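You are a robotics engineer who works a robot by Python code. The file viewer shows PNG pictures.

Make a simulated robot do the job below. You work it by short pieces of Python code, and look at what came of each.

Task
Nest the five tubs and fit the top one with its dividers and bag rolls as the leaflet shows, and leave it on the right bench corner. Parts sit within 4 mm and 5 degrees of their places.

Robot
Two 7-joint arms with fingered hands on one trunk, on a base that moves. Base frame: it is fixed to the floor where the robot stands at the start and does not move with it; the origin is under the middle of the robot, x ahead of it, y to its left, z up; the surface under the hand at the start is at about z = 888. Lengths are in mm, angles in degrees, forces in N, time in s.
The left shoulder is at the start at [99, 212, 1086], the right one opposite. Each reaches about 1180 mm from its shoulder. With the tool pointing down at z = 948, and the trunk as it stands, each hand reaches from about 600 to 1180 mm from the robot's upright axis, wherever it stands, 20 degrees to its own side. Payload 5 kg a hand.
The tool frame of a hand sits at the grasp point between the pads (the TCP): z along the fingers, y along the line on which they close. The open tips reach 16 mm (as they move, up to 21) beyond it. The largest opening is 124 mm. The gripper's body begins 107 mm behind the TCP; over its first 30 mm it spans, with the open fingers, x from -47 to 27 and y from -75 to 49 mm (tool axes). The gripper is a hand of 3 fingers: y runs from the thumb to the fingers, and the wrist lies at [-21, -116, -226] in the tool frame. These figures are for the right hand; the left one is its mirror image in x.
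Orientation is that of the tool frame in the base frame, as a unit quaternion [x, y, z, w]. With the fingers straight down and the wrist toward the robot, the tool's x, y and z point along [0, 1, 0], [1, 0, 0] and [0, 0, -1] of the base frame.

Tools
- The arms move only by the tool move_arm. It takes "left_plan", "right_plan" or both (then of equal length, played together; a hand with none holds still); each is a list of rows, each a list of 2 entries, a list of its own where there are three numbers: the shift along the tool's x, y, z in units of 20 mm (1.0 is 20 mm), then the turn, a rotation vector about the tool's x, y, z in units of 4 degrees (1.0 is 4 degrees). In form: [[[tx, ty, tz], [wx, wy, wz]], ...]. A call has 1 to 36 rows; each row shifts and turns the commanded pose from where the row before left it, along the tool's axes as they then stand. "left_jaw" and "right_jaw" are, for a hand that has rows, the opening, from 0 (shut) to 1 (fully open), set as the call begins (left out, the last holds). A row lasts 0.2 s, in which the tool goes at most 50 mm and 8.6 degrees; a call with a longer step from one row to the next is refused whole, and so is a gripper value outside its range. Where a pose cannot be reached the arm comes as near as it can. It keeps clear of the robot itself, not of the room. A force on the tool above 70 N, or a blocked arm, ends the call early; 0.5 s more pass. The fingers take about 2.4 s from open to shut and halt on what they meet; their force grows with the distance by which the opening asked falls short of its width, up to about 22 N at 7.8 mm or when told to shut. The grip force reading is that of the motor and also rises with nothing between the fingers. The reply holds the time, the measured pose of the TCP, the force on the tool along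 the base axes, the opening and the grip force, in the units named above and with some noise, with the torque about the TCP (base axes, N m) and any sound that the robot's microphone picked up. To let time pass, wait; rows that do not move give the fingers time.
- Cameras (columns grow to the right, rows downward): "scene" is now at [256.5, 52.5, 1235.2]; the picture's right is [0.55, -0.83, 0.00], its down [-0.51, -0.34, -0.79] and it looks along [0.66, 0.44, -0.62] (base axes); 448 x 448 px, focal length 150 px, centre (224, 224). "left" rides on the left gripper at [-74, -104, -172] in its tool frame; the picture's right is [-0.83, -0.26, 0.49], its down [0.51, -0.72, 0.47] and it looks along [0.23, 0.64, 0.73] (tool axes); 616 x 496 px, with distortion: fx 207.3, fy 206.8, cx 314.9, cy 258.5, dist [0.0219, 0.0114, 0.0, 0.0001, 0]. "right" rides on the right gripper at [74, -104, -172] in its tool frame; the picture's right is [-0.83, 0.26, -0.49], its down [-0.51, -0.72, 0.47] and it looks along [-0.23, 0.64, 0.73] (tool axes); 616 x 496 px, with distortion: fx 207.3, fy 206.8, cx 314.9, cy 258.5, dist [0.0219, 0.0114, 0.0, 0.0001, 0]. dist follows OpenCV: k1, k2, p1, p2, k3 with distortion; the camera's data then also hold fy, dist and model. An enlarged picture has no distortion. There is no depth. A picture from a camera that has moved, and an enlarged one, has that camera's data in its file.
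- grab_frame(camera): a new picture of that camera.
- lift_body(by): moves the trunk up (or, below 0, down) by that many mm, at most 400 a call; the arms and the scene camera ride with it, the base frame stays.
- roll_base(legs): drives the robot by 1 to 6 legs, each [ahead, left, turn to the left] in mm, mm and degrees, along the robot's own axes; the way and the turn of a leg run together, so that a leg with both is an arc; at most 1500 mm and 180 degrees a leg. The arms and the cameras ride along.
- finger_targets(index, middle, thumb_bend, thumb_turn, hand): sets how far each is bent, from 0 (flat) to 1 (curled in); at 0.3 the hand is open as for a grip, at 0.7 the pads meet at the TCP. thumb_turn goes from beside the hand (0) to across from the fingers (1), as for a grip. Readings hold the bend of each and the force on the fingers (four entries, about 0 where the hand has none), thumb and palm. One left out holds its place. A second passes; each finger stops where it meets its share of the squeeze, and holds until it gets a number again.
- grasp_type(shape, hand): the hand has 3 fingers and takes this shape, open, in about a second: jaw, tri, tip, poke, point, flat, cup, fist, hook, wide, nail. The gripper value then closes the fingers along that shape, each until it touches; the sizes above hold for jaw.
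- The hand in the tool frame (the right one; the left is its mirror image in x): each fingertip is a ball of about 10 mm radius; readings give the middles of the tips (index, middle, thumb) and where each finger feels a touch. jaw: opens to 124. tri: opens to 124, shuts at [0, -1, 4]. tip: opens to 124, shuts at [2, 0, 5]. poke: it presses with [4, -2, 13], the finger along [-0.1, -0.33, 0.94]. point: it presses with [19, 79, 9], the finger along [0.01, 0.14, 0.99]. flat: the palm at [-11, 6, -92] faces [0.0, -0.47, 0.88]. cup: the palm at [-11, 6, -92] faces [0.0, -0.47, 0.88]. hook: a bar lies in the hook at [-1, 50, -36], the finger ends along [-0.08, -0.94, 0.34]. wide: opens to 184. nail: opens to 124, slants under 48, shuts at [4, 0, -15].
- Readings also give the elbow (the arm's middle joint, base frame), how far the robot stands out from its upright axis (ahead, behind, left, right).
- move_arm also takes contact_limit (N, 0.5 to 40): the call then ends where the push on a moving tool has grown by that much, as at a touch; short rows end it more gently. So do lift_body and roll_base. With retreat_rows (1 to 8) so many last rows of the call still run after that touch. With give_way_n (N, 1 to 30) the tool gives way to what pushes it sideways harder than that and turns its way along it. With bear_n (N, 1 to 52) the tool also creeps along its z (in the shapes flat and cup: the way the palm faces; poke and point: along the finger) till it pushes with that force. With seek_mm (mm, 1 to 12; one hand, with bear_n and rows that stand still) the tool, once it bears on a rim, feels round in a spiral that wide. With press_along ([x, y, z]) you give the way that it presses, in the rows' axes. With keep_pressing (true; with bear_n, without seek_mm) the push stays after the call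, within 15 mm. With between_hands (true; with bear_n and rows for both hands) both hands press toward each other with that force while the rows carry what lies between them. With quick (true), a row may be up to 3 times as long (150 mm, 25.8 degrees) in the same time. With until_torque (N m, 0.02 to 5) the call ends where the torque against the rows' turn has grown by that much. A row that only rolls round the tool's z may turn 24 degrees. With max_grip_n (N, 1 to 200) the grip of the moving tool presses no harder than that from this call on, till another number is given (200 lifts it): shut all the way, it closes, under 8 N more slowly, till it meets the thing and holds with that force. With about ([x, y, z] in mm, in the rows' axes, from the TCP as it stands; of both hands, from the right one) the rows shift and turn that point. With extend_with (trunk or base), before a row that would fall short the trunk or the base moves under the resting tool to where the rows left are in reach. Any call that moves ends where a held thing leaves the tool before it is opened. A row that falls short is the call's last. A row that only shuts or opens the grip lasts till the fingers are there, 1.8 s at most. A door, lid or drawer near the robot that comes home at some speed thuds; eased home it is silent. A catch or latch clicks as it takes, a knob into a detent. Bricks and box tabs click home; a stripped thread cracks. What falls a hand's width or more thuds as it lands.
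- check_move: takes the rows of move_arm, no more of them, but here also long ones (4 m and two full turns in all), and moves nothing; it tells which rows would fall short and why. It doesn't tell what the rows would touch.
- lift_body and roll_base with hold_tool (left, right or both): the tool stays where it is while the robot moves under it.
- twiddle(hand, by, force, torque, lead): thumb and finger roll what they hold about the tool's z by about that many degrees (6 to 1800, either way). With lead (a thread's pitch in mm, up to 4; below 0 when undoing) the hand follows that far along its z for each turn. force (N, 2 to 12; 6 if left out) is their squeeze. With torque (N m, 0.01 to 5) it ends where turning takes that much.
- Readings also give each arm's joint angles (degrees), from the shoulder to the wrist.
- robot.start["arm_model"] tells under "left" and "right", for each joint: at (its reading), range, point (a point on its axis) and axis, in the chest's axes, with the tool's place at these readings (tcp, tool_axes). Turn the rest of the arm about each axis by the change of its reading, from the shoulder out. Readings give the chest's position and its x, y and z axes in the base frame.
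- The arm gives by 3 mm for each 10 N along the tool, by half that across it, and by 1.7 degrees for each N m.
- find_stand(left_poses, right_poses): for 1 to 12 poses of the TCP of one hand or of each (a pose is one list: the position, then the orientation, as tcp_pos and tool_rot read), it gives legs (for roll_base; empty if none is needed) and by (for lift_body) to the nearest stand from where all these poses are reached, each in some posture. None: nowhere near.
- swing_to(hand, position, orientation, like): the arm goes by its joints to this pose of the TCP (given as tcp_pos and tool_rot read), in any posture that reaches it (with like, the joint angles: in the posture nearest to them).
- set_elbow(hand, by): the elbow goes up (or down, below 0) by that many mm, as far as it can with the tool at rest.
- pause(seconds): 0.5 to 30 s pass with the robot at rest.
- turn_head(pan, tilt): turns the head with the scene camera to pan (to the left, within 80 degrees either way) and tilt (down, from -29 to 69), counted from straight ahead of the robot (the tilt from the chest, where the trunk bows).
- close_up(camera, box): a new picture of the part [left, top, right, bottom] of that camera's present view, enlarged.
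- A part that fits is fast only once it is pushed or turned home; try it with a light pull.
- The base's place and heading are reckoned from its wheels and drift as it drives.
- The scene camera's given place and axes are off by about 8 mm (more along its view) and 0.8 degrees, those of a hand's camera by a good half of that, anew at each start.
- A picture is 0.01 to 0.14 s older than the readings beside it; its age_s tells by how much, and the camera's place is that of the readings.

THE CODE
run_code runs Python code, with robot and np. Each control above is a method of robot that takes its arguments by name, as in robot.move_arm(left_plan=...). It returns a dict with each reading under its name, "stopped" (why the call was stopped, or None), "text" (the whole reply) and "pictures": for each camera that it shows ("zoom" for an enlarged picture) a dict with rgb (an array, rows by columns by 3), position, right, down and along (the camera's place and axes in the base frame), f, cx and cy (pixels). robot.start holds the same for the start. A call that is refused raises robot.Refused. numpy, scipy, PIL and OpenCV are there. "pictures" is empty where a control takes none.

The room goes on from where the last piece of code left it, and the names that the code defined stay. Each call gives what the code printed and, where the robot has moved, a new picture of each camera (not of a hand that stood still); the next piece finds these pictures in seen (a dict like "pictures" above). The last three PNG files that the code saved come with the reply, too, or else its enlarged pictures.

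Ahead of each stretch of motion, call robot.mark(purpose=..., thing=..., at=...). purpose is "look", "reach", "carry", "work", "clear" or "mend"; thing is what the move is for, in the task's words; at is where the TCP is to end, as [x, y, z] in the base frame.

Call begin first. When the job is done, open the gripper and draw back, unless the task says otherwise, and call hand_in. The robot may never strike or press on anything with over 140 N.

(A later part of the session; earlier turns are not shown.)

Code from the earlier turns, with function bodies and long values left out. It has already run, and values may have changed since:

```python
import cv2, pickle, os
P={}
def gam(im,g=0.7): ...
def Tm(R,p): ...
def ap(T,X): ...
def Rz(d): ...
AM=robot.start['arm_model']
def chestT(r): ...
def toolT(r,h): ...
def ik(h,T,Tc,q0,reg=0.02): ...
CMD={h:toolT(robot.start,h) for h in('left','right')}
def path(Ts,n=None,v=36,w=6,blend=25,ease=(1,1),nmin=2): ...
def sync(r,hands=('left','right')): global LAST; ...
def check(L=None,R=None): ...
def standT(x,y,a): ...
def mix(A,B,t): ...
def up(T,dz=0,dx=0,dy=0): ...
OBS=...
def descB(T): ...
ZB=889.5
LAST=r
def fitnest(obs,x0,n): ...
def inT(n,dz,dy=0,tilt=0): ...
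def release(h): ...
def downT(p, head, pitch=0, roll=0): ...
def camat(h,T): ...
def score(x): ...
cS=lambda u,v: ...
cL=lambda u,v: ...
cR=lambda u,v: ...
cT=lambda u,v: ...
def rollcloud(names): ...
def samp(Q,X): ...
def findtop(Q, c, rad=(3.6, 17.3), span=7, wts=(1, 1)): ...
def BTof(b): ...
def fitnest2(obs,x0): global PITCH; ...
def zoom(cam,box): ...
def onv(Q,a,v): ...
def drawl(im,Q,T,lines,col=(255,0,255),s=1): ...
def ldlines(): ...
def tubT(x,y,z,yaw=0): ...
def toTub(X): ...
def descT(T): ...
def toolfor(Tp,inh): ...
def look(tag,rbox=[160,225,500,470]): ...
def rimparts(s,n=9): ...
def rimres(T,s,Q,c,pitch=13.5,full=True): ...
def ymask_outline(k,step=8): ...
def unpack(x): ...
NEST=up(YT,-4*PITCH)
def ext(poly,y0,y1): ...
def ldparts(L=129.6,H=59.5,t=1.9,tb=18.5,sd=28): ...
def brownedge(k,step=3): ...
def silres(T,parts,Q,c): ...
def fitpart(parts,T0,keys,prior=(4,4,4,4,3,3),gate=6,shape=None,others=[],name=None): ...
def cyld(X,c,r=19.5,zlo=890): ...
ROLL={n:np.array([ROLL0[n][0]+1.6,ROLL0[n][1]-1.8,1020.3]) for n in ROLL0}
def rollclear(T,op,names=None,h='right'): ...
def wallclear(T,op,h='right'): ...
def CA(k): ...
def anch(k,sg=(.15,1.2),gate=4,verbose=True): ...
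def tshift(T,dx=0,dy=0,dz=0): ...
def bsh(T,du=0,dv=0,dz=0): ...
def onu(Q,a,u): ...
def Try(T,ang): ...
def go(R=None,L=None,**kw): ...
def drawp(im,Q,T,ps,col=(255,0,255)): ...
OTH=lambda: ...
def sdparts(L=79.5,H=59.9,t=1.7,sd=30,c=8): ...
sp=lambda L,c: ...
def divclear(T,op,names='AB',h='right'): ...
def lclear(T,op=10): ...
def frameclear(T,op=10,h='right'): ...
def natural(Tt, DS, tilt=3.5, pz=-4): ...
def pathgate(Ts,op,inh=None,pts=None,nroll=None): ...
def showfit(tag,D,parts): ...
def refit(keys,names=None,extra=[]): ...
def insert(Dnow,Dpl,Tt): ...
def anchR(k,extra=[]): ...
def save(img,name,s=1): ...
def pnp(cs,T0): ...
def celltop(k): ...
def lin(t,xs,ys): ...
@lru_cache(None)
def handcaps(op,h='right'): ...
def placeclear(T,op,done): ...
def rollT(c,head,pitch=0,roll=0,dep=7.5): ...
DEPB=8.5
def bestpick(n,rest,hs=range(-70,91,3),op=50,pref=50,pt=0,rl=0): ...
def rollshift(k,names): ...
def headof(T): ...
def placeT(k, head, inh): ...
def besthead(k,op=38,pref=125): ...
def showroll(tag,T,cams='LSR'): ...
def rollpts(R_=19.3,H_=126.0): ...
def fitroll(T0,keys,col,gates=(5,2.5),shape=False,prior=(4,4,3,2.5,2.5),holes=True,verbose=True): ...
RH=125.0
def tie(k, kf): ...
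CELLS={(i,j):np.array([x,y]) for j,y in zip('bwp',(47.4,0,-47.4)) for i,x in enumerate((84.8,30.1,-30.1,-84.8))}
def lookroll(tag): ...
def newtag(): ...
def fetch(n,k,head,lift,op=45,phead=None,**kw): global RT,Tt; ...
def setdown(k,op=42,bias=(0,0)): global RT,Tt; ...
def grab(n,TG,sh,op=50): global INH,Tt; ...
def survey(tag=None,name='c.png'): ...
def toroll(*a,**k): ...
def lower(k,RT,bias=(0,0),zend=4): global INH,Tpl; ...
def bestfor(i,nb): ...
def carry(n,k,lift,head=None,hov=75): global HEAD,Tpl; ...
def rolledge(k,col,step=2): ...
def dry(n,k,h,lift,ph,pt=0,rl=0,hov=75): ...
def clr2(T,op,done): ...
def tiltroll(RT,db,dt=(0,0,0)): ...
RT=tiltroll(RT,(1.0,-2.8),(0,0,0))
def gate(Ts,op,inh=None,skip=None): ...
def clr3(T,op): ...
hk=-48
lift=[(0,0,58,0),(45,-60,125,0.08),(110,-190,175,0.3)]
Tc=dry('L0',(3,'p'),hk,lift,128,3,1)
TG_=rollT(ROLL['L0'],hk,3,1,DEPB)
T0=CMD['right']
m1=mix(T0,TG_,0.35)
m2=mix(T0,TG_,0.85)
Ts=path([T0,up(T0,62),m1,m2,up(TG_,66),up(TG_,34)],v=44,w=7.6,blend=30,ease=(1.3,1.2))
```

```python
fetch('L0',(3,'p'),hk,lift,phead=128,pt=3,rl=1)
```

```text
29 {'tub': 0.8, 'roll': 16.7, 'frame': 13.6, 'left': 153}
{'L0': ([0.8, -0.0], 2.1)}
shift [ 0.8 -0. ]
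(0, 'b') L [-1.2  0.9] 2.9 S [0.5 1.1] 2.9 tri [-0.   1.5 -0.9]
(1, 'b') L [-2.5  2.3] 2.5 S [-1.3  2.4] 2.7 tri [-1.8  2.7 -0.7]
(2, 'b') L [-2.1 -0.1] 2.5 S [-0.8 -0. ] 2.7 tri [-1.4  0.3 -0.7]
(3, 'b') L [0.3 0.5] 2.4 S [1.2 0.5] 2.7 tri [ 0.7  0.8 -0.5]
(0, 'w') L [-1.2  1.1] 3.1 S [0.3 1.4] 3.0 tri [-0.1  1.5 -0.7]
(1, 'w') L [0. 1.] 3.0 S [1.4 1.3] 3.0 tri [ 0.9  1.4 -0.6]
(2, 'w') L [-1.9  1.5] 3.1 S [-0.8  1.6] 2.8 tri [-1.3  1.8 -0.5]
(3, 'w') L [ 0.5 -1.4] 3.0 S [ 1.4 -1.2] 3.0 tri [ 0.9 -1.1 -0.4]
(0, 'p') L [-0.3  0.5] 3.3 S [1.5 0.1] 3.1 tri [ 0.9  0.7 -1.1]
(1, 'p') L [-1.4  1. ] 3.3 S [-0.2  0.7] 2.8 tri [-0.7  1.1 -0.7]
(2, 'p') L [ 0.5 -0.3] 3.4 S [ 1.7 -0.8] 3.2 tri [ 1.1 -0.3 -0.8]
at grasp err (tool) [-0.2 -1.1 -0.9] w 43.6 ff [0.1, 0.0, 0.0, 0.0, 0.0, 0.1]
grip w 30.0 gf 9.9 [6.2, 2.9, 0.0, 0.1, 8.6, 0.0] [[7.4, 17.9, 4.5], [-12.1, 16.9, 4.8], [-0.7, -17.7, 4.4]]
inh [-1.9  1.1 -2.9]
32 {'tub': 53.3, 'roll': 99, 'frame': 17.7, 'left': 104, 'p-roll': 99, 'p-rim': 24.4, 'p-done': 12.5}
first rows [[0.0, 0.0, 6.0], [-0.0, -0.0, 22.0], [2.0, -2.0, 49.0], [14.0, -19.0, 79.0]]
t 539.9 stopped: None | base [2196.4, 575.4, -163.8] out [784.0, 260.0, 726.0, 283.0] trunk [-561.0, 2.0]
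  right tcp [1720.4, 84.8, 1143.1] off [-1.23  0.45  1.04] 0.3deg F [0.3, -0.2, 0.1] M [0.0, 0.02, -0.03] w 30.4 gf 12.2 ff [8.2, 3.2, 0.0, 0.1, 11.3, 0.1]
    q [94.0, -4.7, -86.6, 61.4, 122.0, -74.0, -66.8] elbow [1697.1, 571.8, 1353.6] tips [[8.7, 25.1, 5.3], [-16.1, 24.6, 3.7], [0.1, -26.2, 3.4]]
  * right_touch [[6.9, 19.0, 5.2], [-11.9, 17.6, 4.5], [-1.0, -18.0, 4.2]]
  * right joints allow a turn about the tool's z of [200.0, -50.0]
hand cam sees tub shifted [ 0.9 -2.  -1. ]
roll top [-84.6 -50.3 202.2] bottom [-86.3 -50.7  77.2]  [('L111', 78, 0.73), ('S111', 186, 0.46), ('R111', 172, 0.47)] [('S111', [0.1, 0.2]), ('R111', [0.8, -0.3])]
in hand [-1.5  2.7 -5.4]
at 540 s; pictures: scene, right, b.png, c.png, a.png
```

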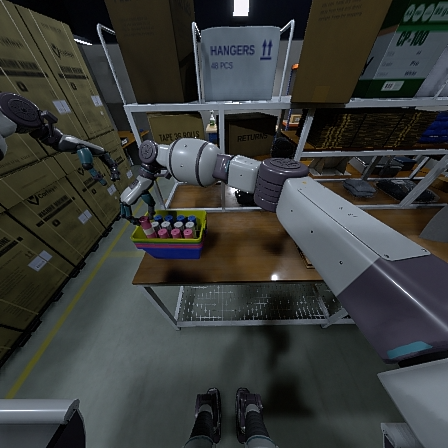

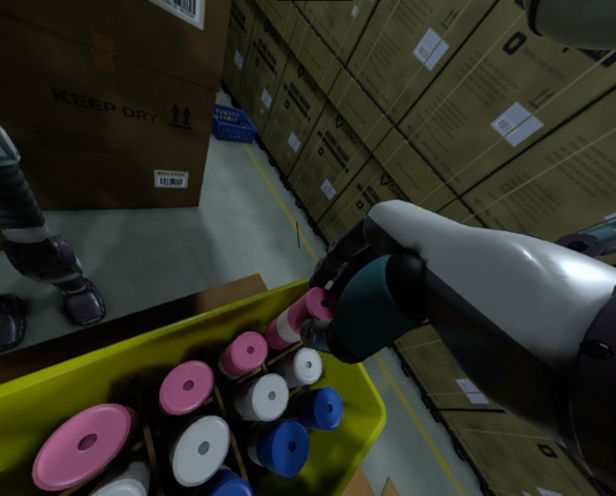

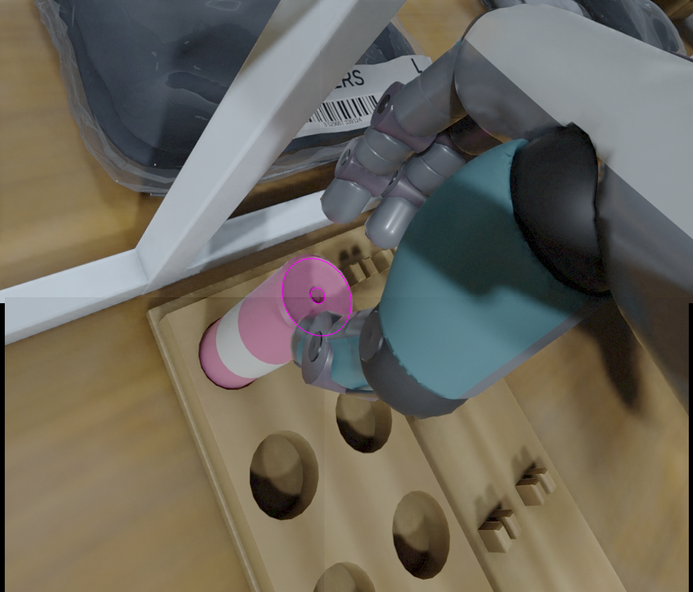

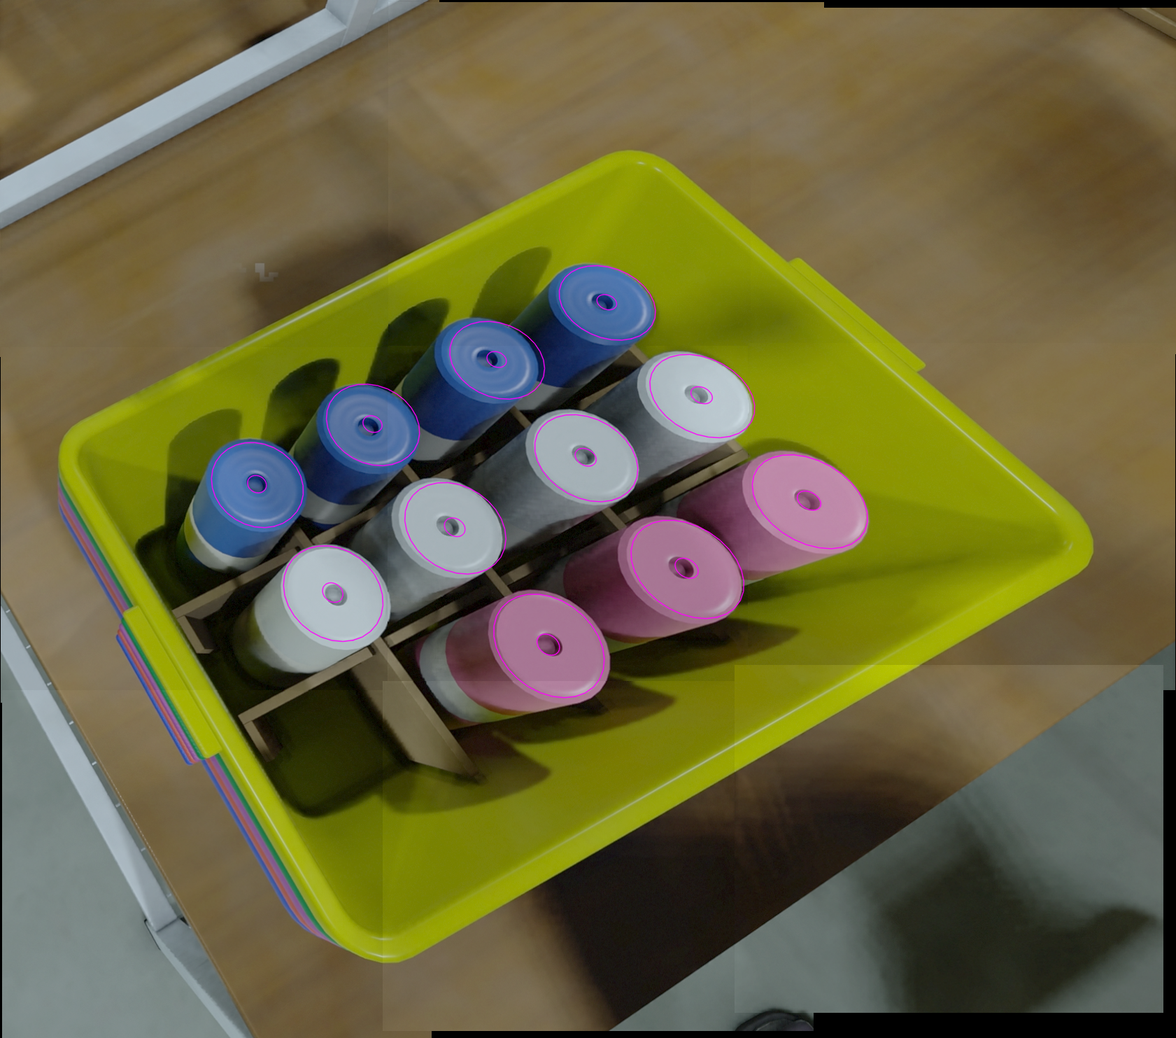

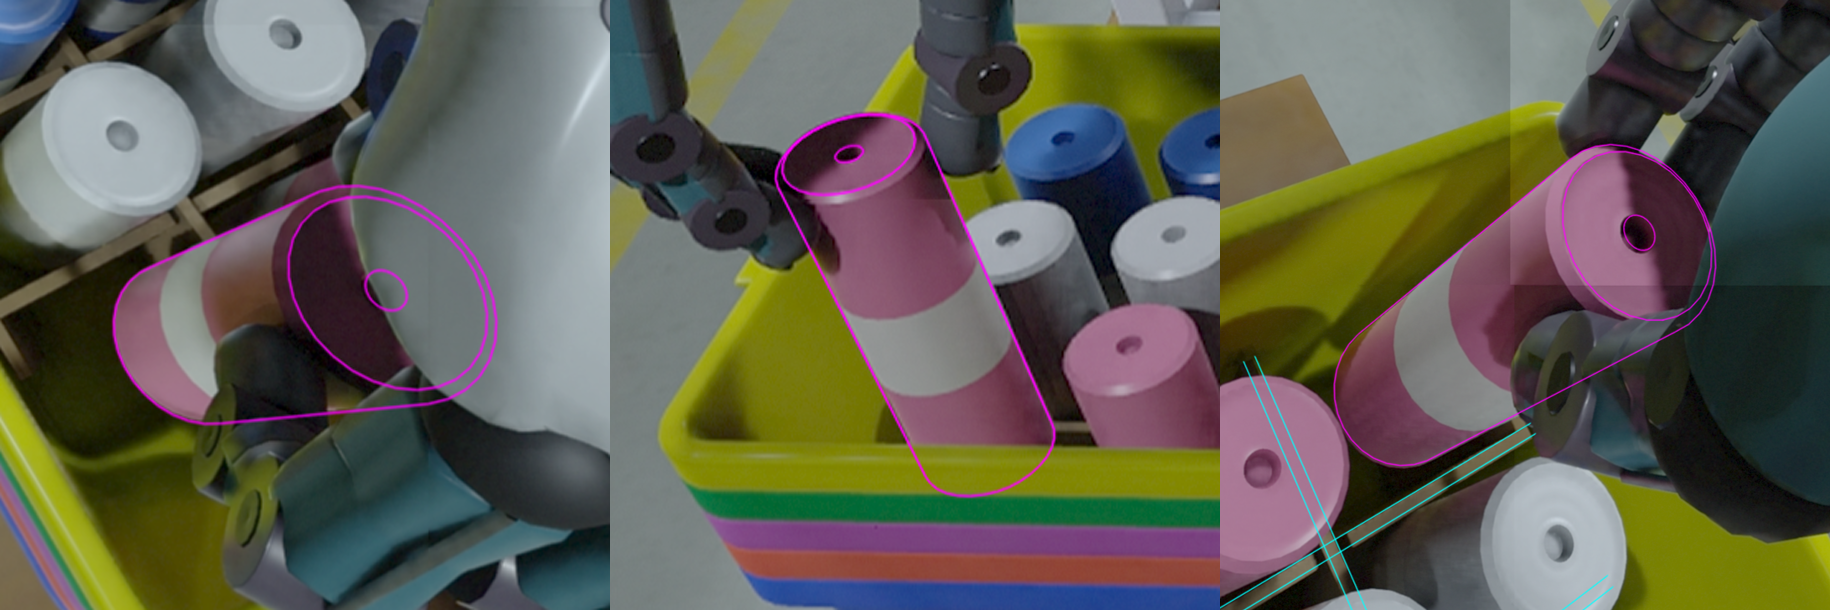

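```python
inh_=np.linalg.inv(toolT(LAST,'right'))@RT
sc={h_:clr3(placeT((3,'p'),h_,inh_),39) for h_ in range(122,135,2)}; print(sc)
HEAD=max(sc,key=lambda h_:min(sc[h_])-0.1*abs(h_-128)); print(HEAD)
setdown((3,'p'),op=39,bias=np.array([0.3,0.0]))
```

```text
{122: (1.4, 0.8, 29.8), 124: (1.9, 2.2, 30.6), 126: (2.4, 2.2, 31.4), 128: (3.0, 2.0, 32.2), 130: (2.9, 1.8, 32.9), 132: (2.2, 1.8, 33.7), 134: (1.6, 1.8, 34.4)}
126
finger room 1.2
hand cam sees tub shifted [ 0.6 -1.1 -0.4]
roll top [-83.1 -48.9 128.1] bottom [-84.8 -49.1   3.1]  [('S112', 140, 0.62), ('R112', 338, 1.06), ('L112', 19, 0.84)] [('S112', [0.2, 0.0]), ('R112', [1.0, -0.9])]
trim [-0.7  1.6] drop 3.1
t 545.0 stopped: stopped in row 3 (right hand): the force on the tool changed by as much as was asked; the commanded pose now lies on the row's line, as far along as the tool got | base [2196.4, 575.4, -163.8] out [784.0, 260.0, 726.0, 284.0] trunk [-561.0, 2.0]
  right tcp [1718.2, 82.5, 1064.8] off [ 0.33 -0.33  1.45] 0.5deg F [0.3, -0.3, 0.5] M [-0.01, -0.02, 0.02] w 31.2 gf 12.4 ff [8.1, 3.0, 0.1, 0.0, 11.0, 0.0]
    q [89.0, -5.5, -88.8, 59.2, 118.9, -71.2, -69.0] elbow [1706.8, 572.9, 1308.0] tips [[8.7, 25.1, 5.3], [-16.1, 24.6, 3.7], [1.0, -25.3, 3.9]]
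  * right_touch [[6.9, 19.7, 4.5], [-11.0, 17.3, 3.5], [0.1, -17.4, 4.5]]
  * right joints allow a turn about the tool's z of [190.0, -40.0]
  * stopped in row 3 (right hand) the force on the tool changed by as much as was asked; the commanded pose now lies on the row's line, as far along as the tool got
released: w 38.1 ff [0.1, 0.0, 0.0, 0.0, 0.1, 0.0]
hand cam sees tub shifted [-0.2 -0.5  0.7]
roll top [-82.6 -47.1 125.9] bottom [-83.5 -48.8   0.9]  [('S113', 123, 0.65), ('R113', 466, 1.38), ('L113', 69, 0.8)] [('S113', [0.3, 0.1]), ('R113', [0.4, -2.0])]
at 546 s; pictures: scene, right, a.png
```

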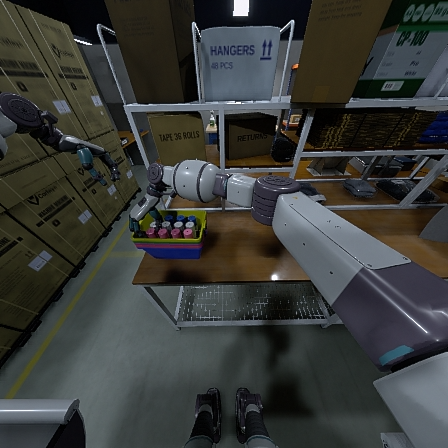

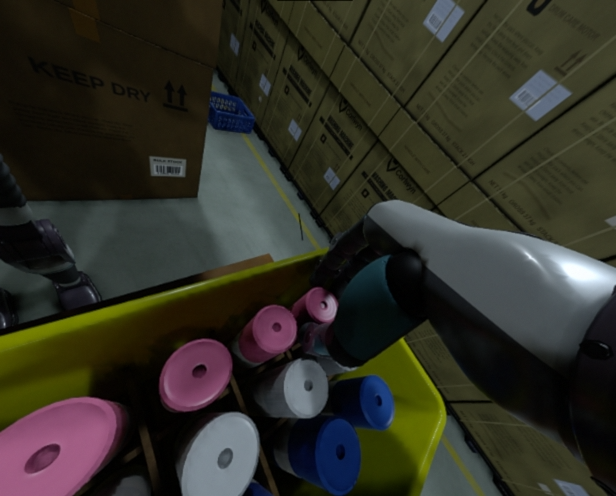

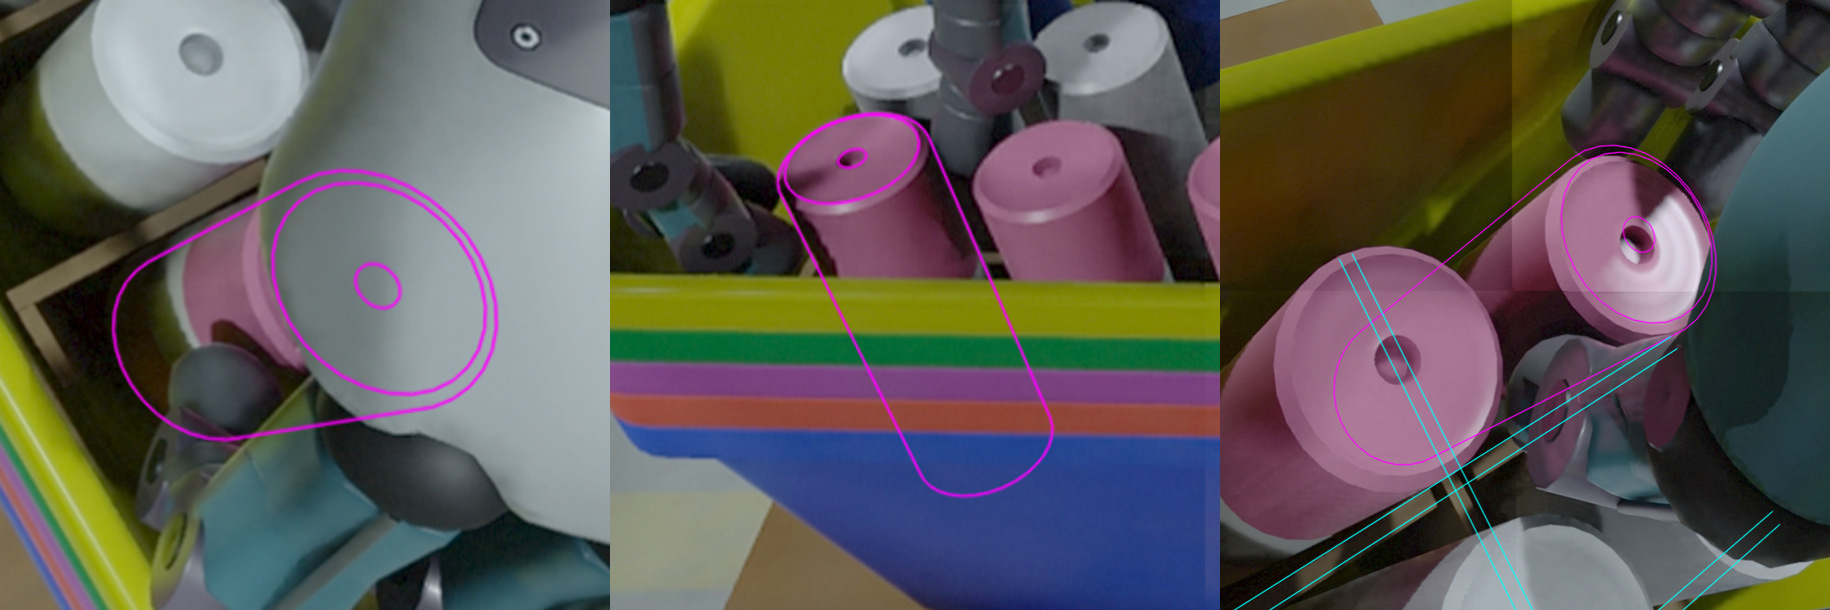

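```python
for k in[(3,'p'),(2,'p'),(3,'w'),(1,'p')]:
    b,sb,_=findtop(CA('S113'),tubT(*CELLS[k],RH)[:3,3],wts=(1,.7),span=8); a,sa,_=findtop(CA('R113'),tubT(*CELLS[k],RH)[:3,3],wts=(1,.7),span=9)
    print(k,'S',np.round(toTub(b)[:2]-CELLS[k],1),round(sb,1),'R',np.round(toTub(a)[:2]-CELLS[k],1),round(sa,1))
print([k for k in P.keys()][:60])
```

```text
(3, 'p') S [1.2 1.4] 2.4 R [3.1 1.7] 2.6
(2, 'p') S [ 1.5 -0.8] 2.6 R [ 3.3 -0.2] 3.1
(3, 'w') S [ 1.1 -1.5] 2.5 R [ 5.8 -4.9] 1.6
(1, 'p') S [-0.3  0.5] 2.7 R [-0.7  1.2] 4.1
['s0', 'l0', 'r0', 'S0', 'L0', 'R0', 'S1', 'S2', 'S3', 'S3z', 'S4', 'S4z', 'L4', 'R4', 'S5', 'L5', 'R5', 'S6', 'S7', 'S8', 'S9', 'L9', 'R9', 'Sleaf', 'Lleaf', 'Lplan', 'S10', 'S11', 'L11', 'R11', 'S12', 'S12z', 'L12', 'R12', 'S13', 'S13z', 'S14', 'S14z', 'L14', 'R14', 'S15', 'R15', 'S16', 'R16', 'L16', 'L17', 'R17', 'S17', 'S18', 'R18', 'L18', 'S19', 'R19', 'L19', 'S19z', 'S20', 'R20', 'L20', 'S20z', 'S21']
at 546 s; pictures: none, as the robot has not moved
```

```python
save(P['Lleaf']['rgb'],'a.png'); save(P['S0']['rgb'],'b.png'); save(P['Lplan']['rgb'],'c.png')
print(P['Lleaf']['rgb'].shape,P['S0']['rgb'].shape)
```

```text
(981, 1137, 3) (1319, 1319, 3)
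at 546 s; pictures: a.png, b.png, c.png
```

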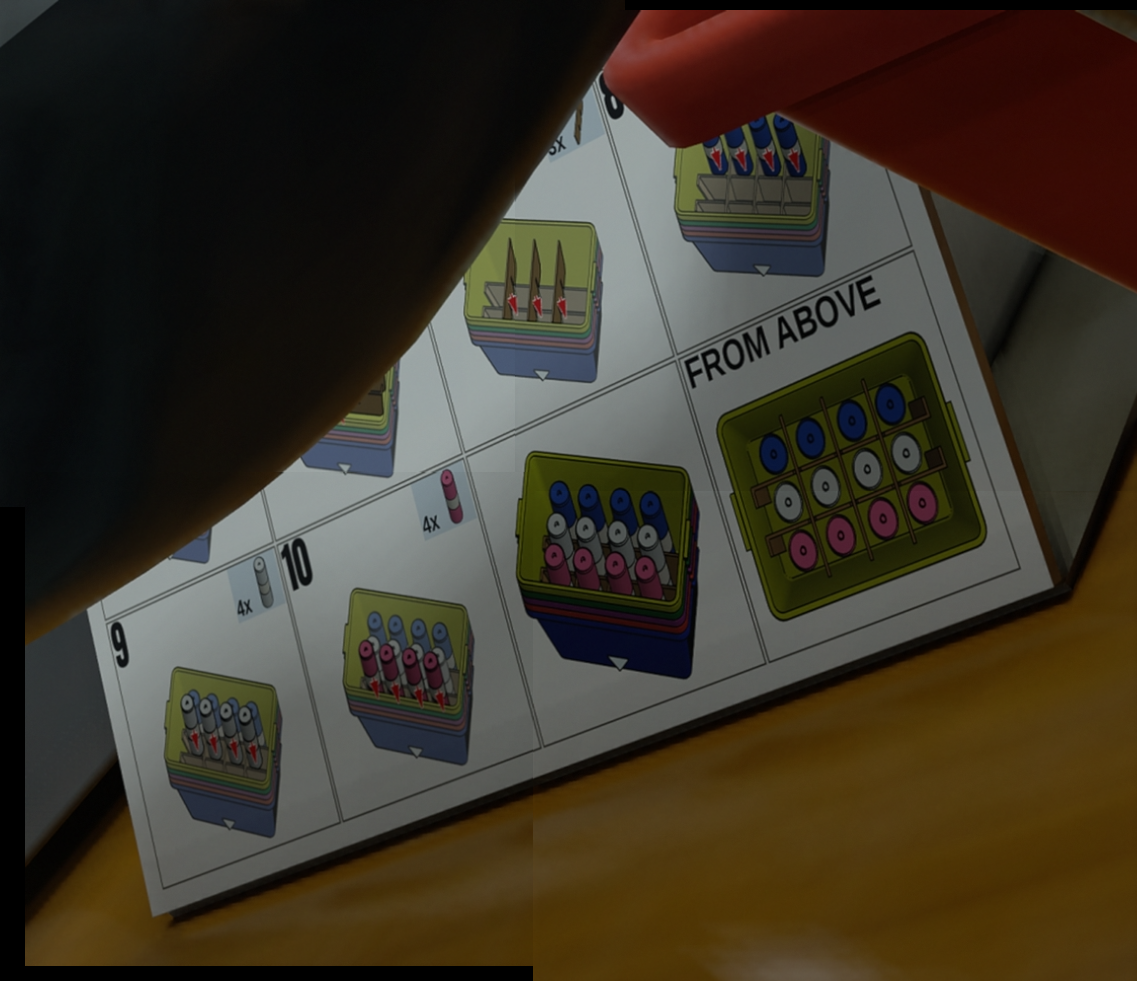

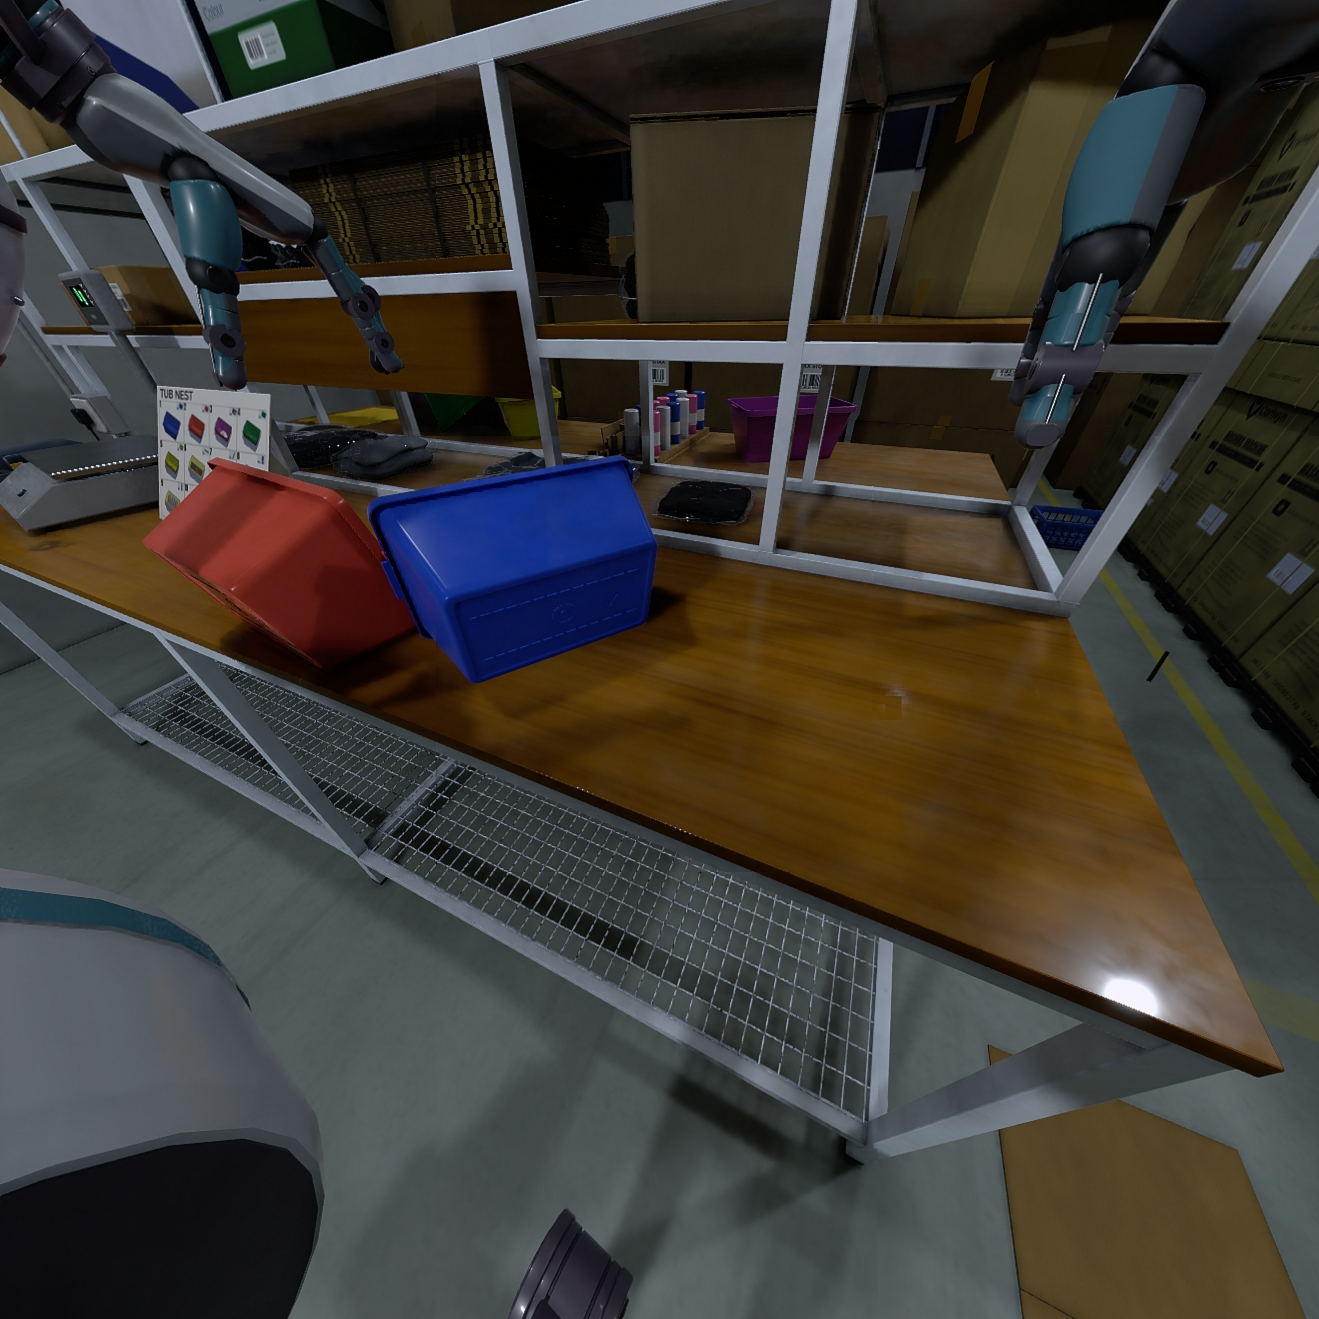

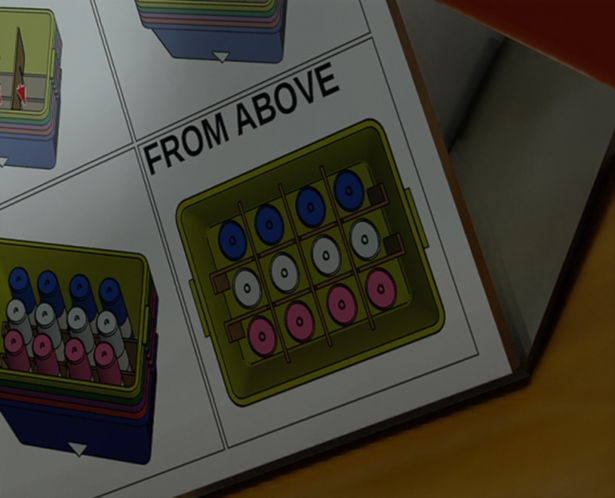

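```python
from PIL import Image
def sheet(keys,w=480,name='a.png',g=0.7):
    ims=[]
    for k in keys:
        im=gam(P[k],g); s=w/max(im.shape[:2]); t=np.zeros((w,w,3),np.uint8); x=cv2.resize(im,None,fx=s,fy=s,interpolation=cv2.INTER_AREA); t[:x.shape[0],:x.shape[1]]=x[:w,:w]; cv2.putText(t,k,(5,25),0,0.9,(255,255,0),2); ims.append(t)
    while len(ims)%4: ims.append(ims[0]*0)
    save(np.vstack([np.hstack(ims[i:i+4]) for i in range(0,len(ims),4)]),name)
import cv2
sheet(['L0','S3z','S4z','L4','R4','L5','R5','L9','R9','L11','R11','S12z','L12','R12','S13z','S14z'])
print(OBS)
```

```text
{'bench': array([[   0.,    0.],
       [1423.,    0.],
       [1423., 2500.],
       [   0., 2500.]]), 'shelf': array([[ 505.,  -10.],
       [ 940.,  -10.],
       [ 940., 2500.],
       [ 505., 2500.]]), 'wm': array([[ -900., -2000.],
       [ 4000., -2000.],
       [ 4000., -1230.],
       [ -900., -1230.]]), 'b1': array([[2390, -311],
       [3100, -330],
       [3100,  420],
       [2413,  424]]), 'b2': array([[2198.,  485.],
       [3000.,  485.],
       [3000., 3600.],
       [2198., 3600.]])}
@lru_cache(None)
at 546 s; pictures: a.png
```

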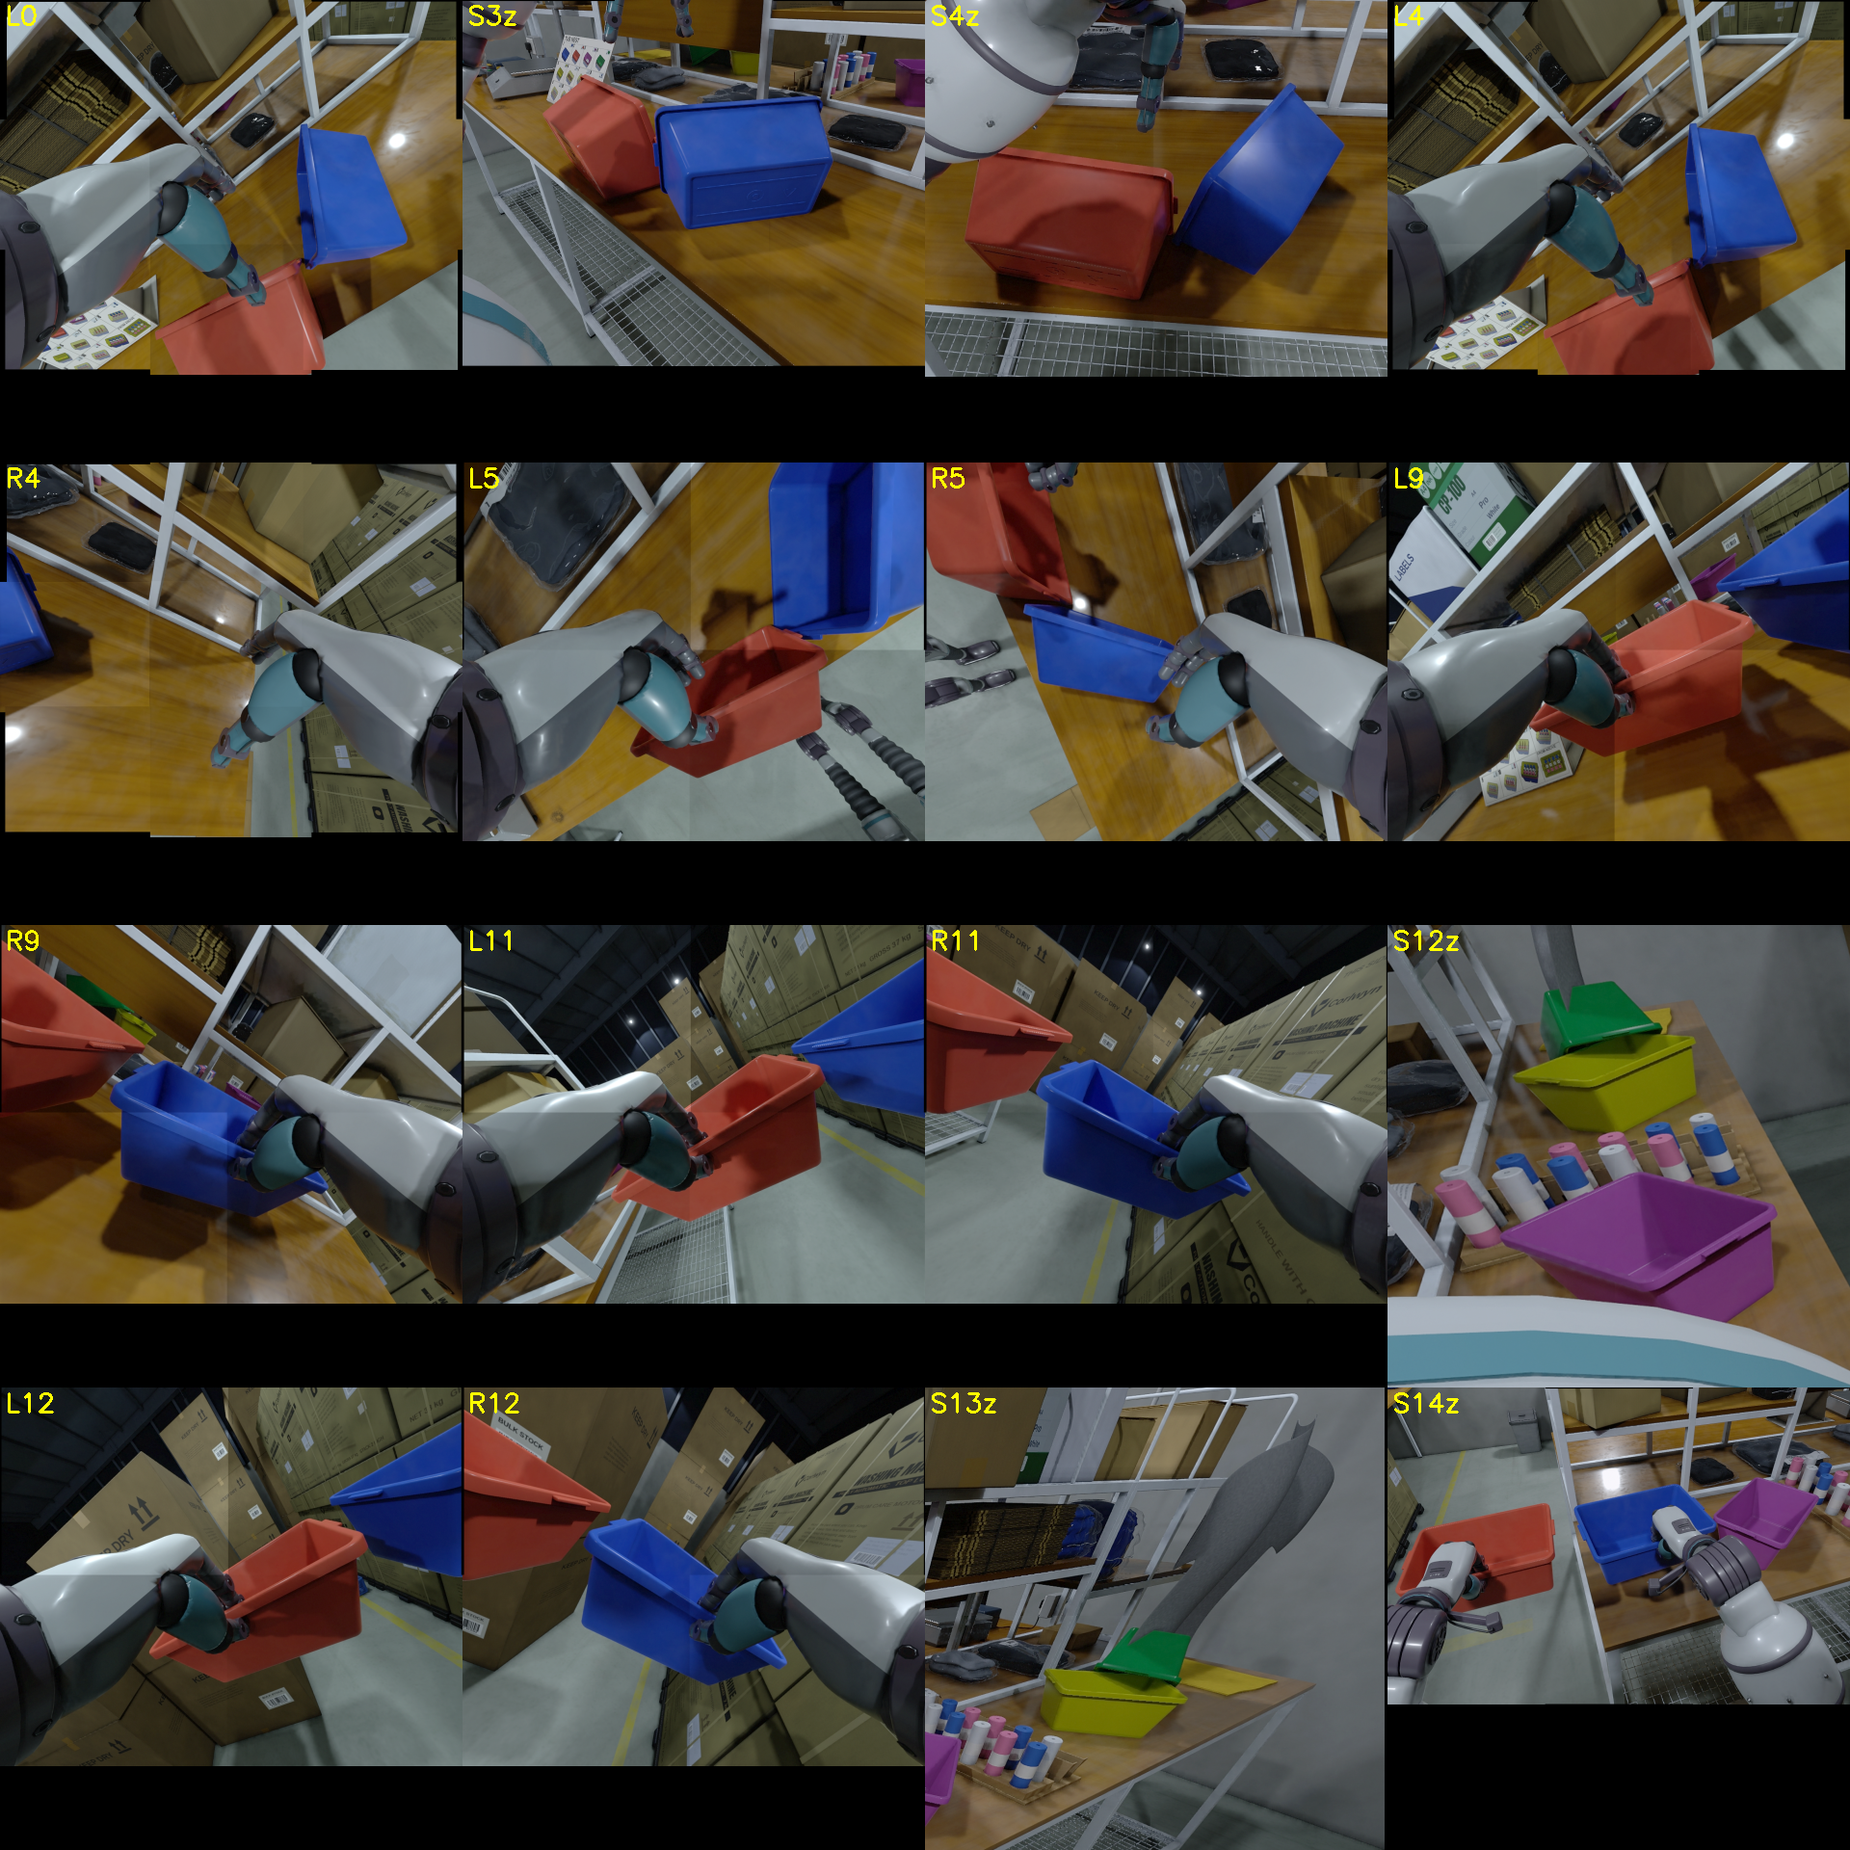

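```python
def cr(k,box,w=620,g=0.55):
    im=gam(P[k],g); s=max(im.shape[:2])/463.; x0,y0,x1,y1=[int(b*s) for b in box]; return cv2.resize(im[y0:y1,x0:x1],(w,w),interpolation=cv2.INTER_CUBIC)
save(np.vstack([np.hstack([cr('R11',[50,60,150,160]),cr('R12',[55,70,155,170]),cr('L12',[330,60,430,160])]),np.hstack([cr('S3z',[165,105,245,185]),cr('S4z',[215,160,305,250]),cr('L5',[290,130,380,220])])]),'a.png')
```

```text
at 546 s; pictures: a.png
```

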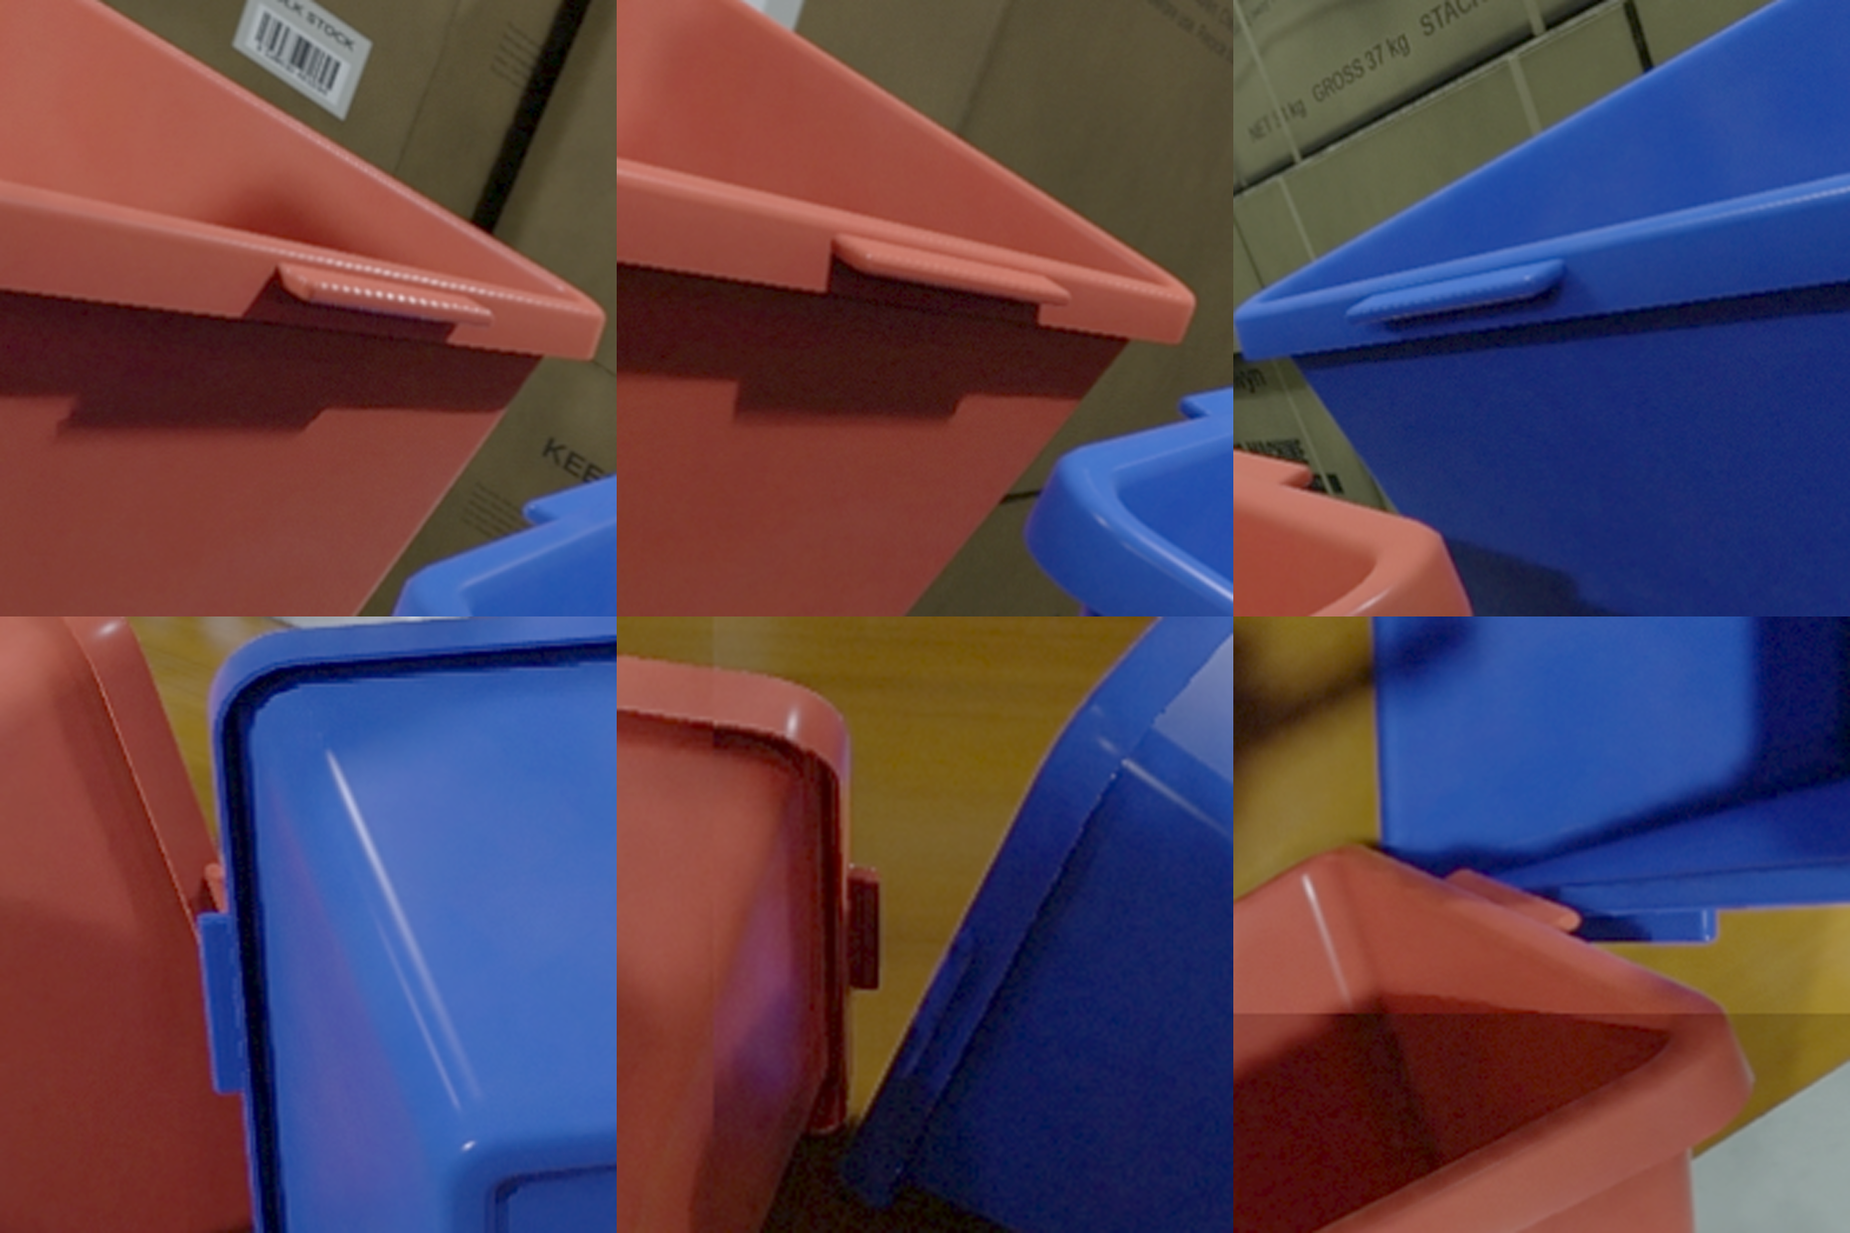

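```python
print([k for k in LAST.keys()])
def holdT(N,h,out=0,dz=0,pitch=3,fw=2.0,yaw=0):
    # N: pose of the blue tub (x along the long axis, toward the robot's right); tool z inward, y down
    s=1 if h=='right' else -1
    z=np.array([-s*np.cos(np.radians(pitch)),0,-np.sin(np.radians(pitch))]); y=np.array([s*np.sin(np.radians(pitch)),0,-np.cos(np.radians(pitch))])
    return N@Tm(Rz(-s*yaw)@np.c_[np.cross(y,z),y,z],[s*(155+out),fw,154.8+dz])
print(descT(NEST),descB(holdT(NEST,'right')),descB(holdT(NEST,'left')))
Tc=chestT(LAST); B=standT(*LAST['robot x, y, heading']); Bi=np.linalg.inv(B)
print(np.round(Bi@Tc,2), np.array(AM['right']['range']).T, np.array(AM['left']['range']).T)
for d in(640,560):
    N=B@Tm(Rz(-90),[d,0,ZB])
    for h in('right',):
        T=holdT(N,h); seen_=[]
        for j3 in range(-150,61,15):
            q,e,pts=ik(h,T,Tc,[60,10,j3,90,90,-60,-30],reg=0.02)
            el=ap(Bi,pts[3:4])[0]
            if e<1 and all(np.linalg.norm(el-x)>45 for x in seen_): seen_.append(el); print(d,h,np.round(q),'elb',np.round(el),'wr',np.round(ap(Bi,pts[5:6])[0]))
```

```text
['stopped', 'text', 'clock', 'left_tcp_pos', 'left_tool_rot', 'left_wrist_force', 'left_mean force', 'left_moment', 'left_grip_width', 'left_grip_force', 'left_shape', 'left_bend', 'left_finger forces', 'left_fingertips', 'left_joint angles', 'left_elbow', 'right_tcp_pos', 'right_tool_rot', 'right_wrist_force', 'right_mean force', 'right_moment', 'right_grip_width', 'right_grip_force', 'right_shape', 'right_bend', 'right_finger forces', 'right_fingertips', 'right_joint angles', 'right_elbow', "right joints allow a turn about the tool's z of", 'trunk travel left (down, up)', 'robot x, y, heading', 'stands out', 'chest position', 'chest axes', 'head pan, tilt', 'pictures']
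(array([ -0. ,  -0. , -56.9]), array([0., 0., 0.])) (array([1234.15,  337.77, 1044.42]), array([-93. ,  -0. , 177.5])) (array([1220.63,   28.07, 1044.42]), array([-93. ,   0. ,  -2.5]))
[[   0.99    0.      0.13  -16.11]
 [  -0.      1.     -0.      0.83]
 [  -0.13    0.      0.99 1378.8 ]
 [   0.      0.      0.      1.  ]] [[ -66.  -23. -147.    2. -164. -115. -172.]
 [ 170.  147.  147.  144.  164.  115.  172.]] [[ -66.  -23. -147.    2. -164. -115. -172.]
 [ 170.  147.  147.  144.  164.  115.  172.]]
640 right [ 117.   47. -147.   96.   -2.   39. -111.] elb [ 335. -546. 1464.] wr [ 621. -374. 1172.]
640 right [  92.   59. -108.   96.  140.  -47.   97.] elb [ 280. -602. 1340.] wr [ 621. -374. 1172.]
640 right [ 73.  59. -82.  96. 125. -55. 106.] elb [ 255. -605. 1269.] wr [ 621. -374. 1172.]
640 right [ 55.  56. -57.  96. 113. -64. 112.] elb [ 235. -590. 1195.] wr [ 621. -374. 1172.]
640 right [ 47.  52. -44.  96. 106. -71. 115.] elb [ 224. -571. 1149.] wr [ 621. -374. 1172.]
640 right [ 39.  44. -29.  96.  97. -80. 117.] elb [ 215. -533. 1090.] wr [ 621. -374. 1172.]
640 right [ 33.  32. -13.  96.  86. -94. 117.] elb [ 212. -460. 1024.] wr [ 621. -374. 1172.]
640 right [  32.   12.    8.   96.   66. -115.  112.] elb [ 231. -319.  968.] wr [ 621. -374. 1172.]
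560 right [ 119.   55. -147.  108.  -13.   33. -105.] elb [ 282. -594. 1456.] wr [ 541. -374. 1172.]
560 right [  91.   66. -108.  108.  133.  -43.  102.] elb [ 225. -635. 1341.] wr [ 541. -374. 1172.]
560 right [ 70.  67. -83. 108. 122. -50. 109.] elb [ 201. -637. 1281.] wr [ 541. -374. 1172.]
560 right [ 52.  64. -59. 108. 114. -57. 114.] elb [ 181. -629. 1222.] wr [ 541. -374. 1172.]
560 right [ 32.  54. -31. 108. 102. -72. 119.] elb [ 156. -588. 1121.] wr [ 541. -374. 1172.]
560 right [ 24.  40. -12. 108.  91. -88. 121.] elb [ 144. -512. 1030.] wr [ 541. -374. 1172.]
560 right [  22.   21.    4.  108.   77. -108.  119.] elb [ 154. -386.  956.] wr [ 541. -374. 1172.]
560 right [  23.   15.    9.  108.   72. -115.  117.] elb [ 164. -337.  942.] wr [ 541. -374. 1172.]
at 546 s; pictures: none, as the robot has not moved
```

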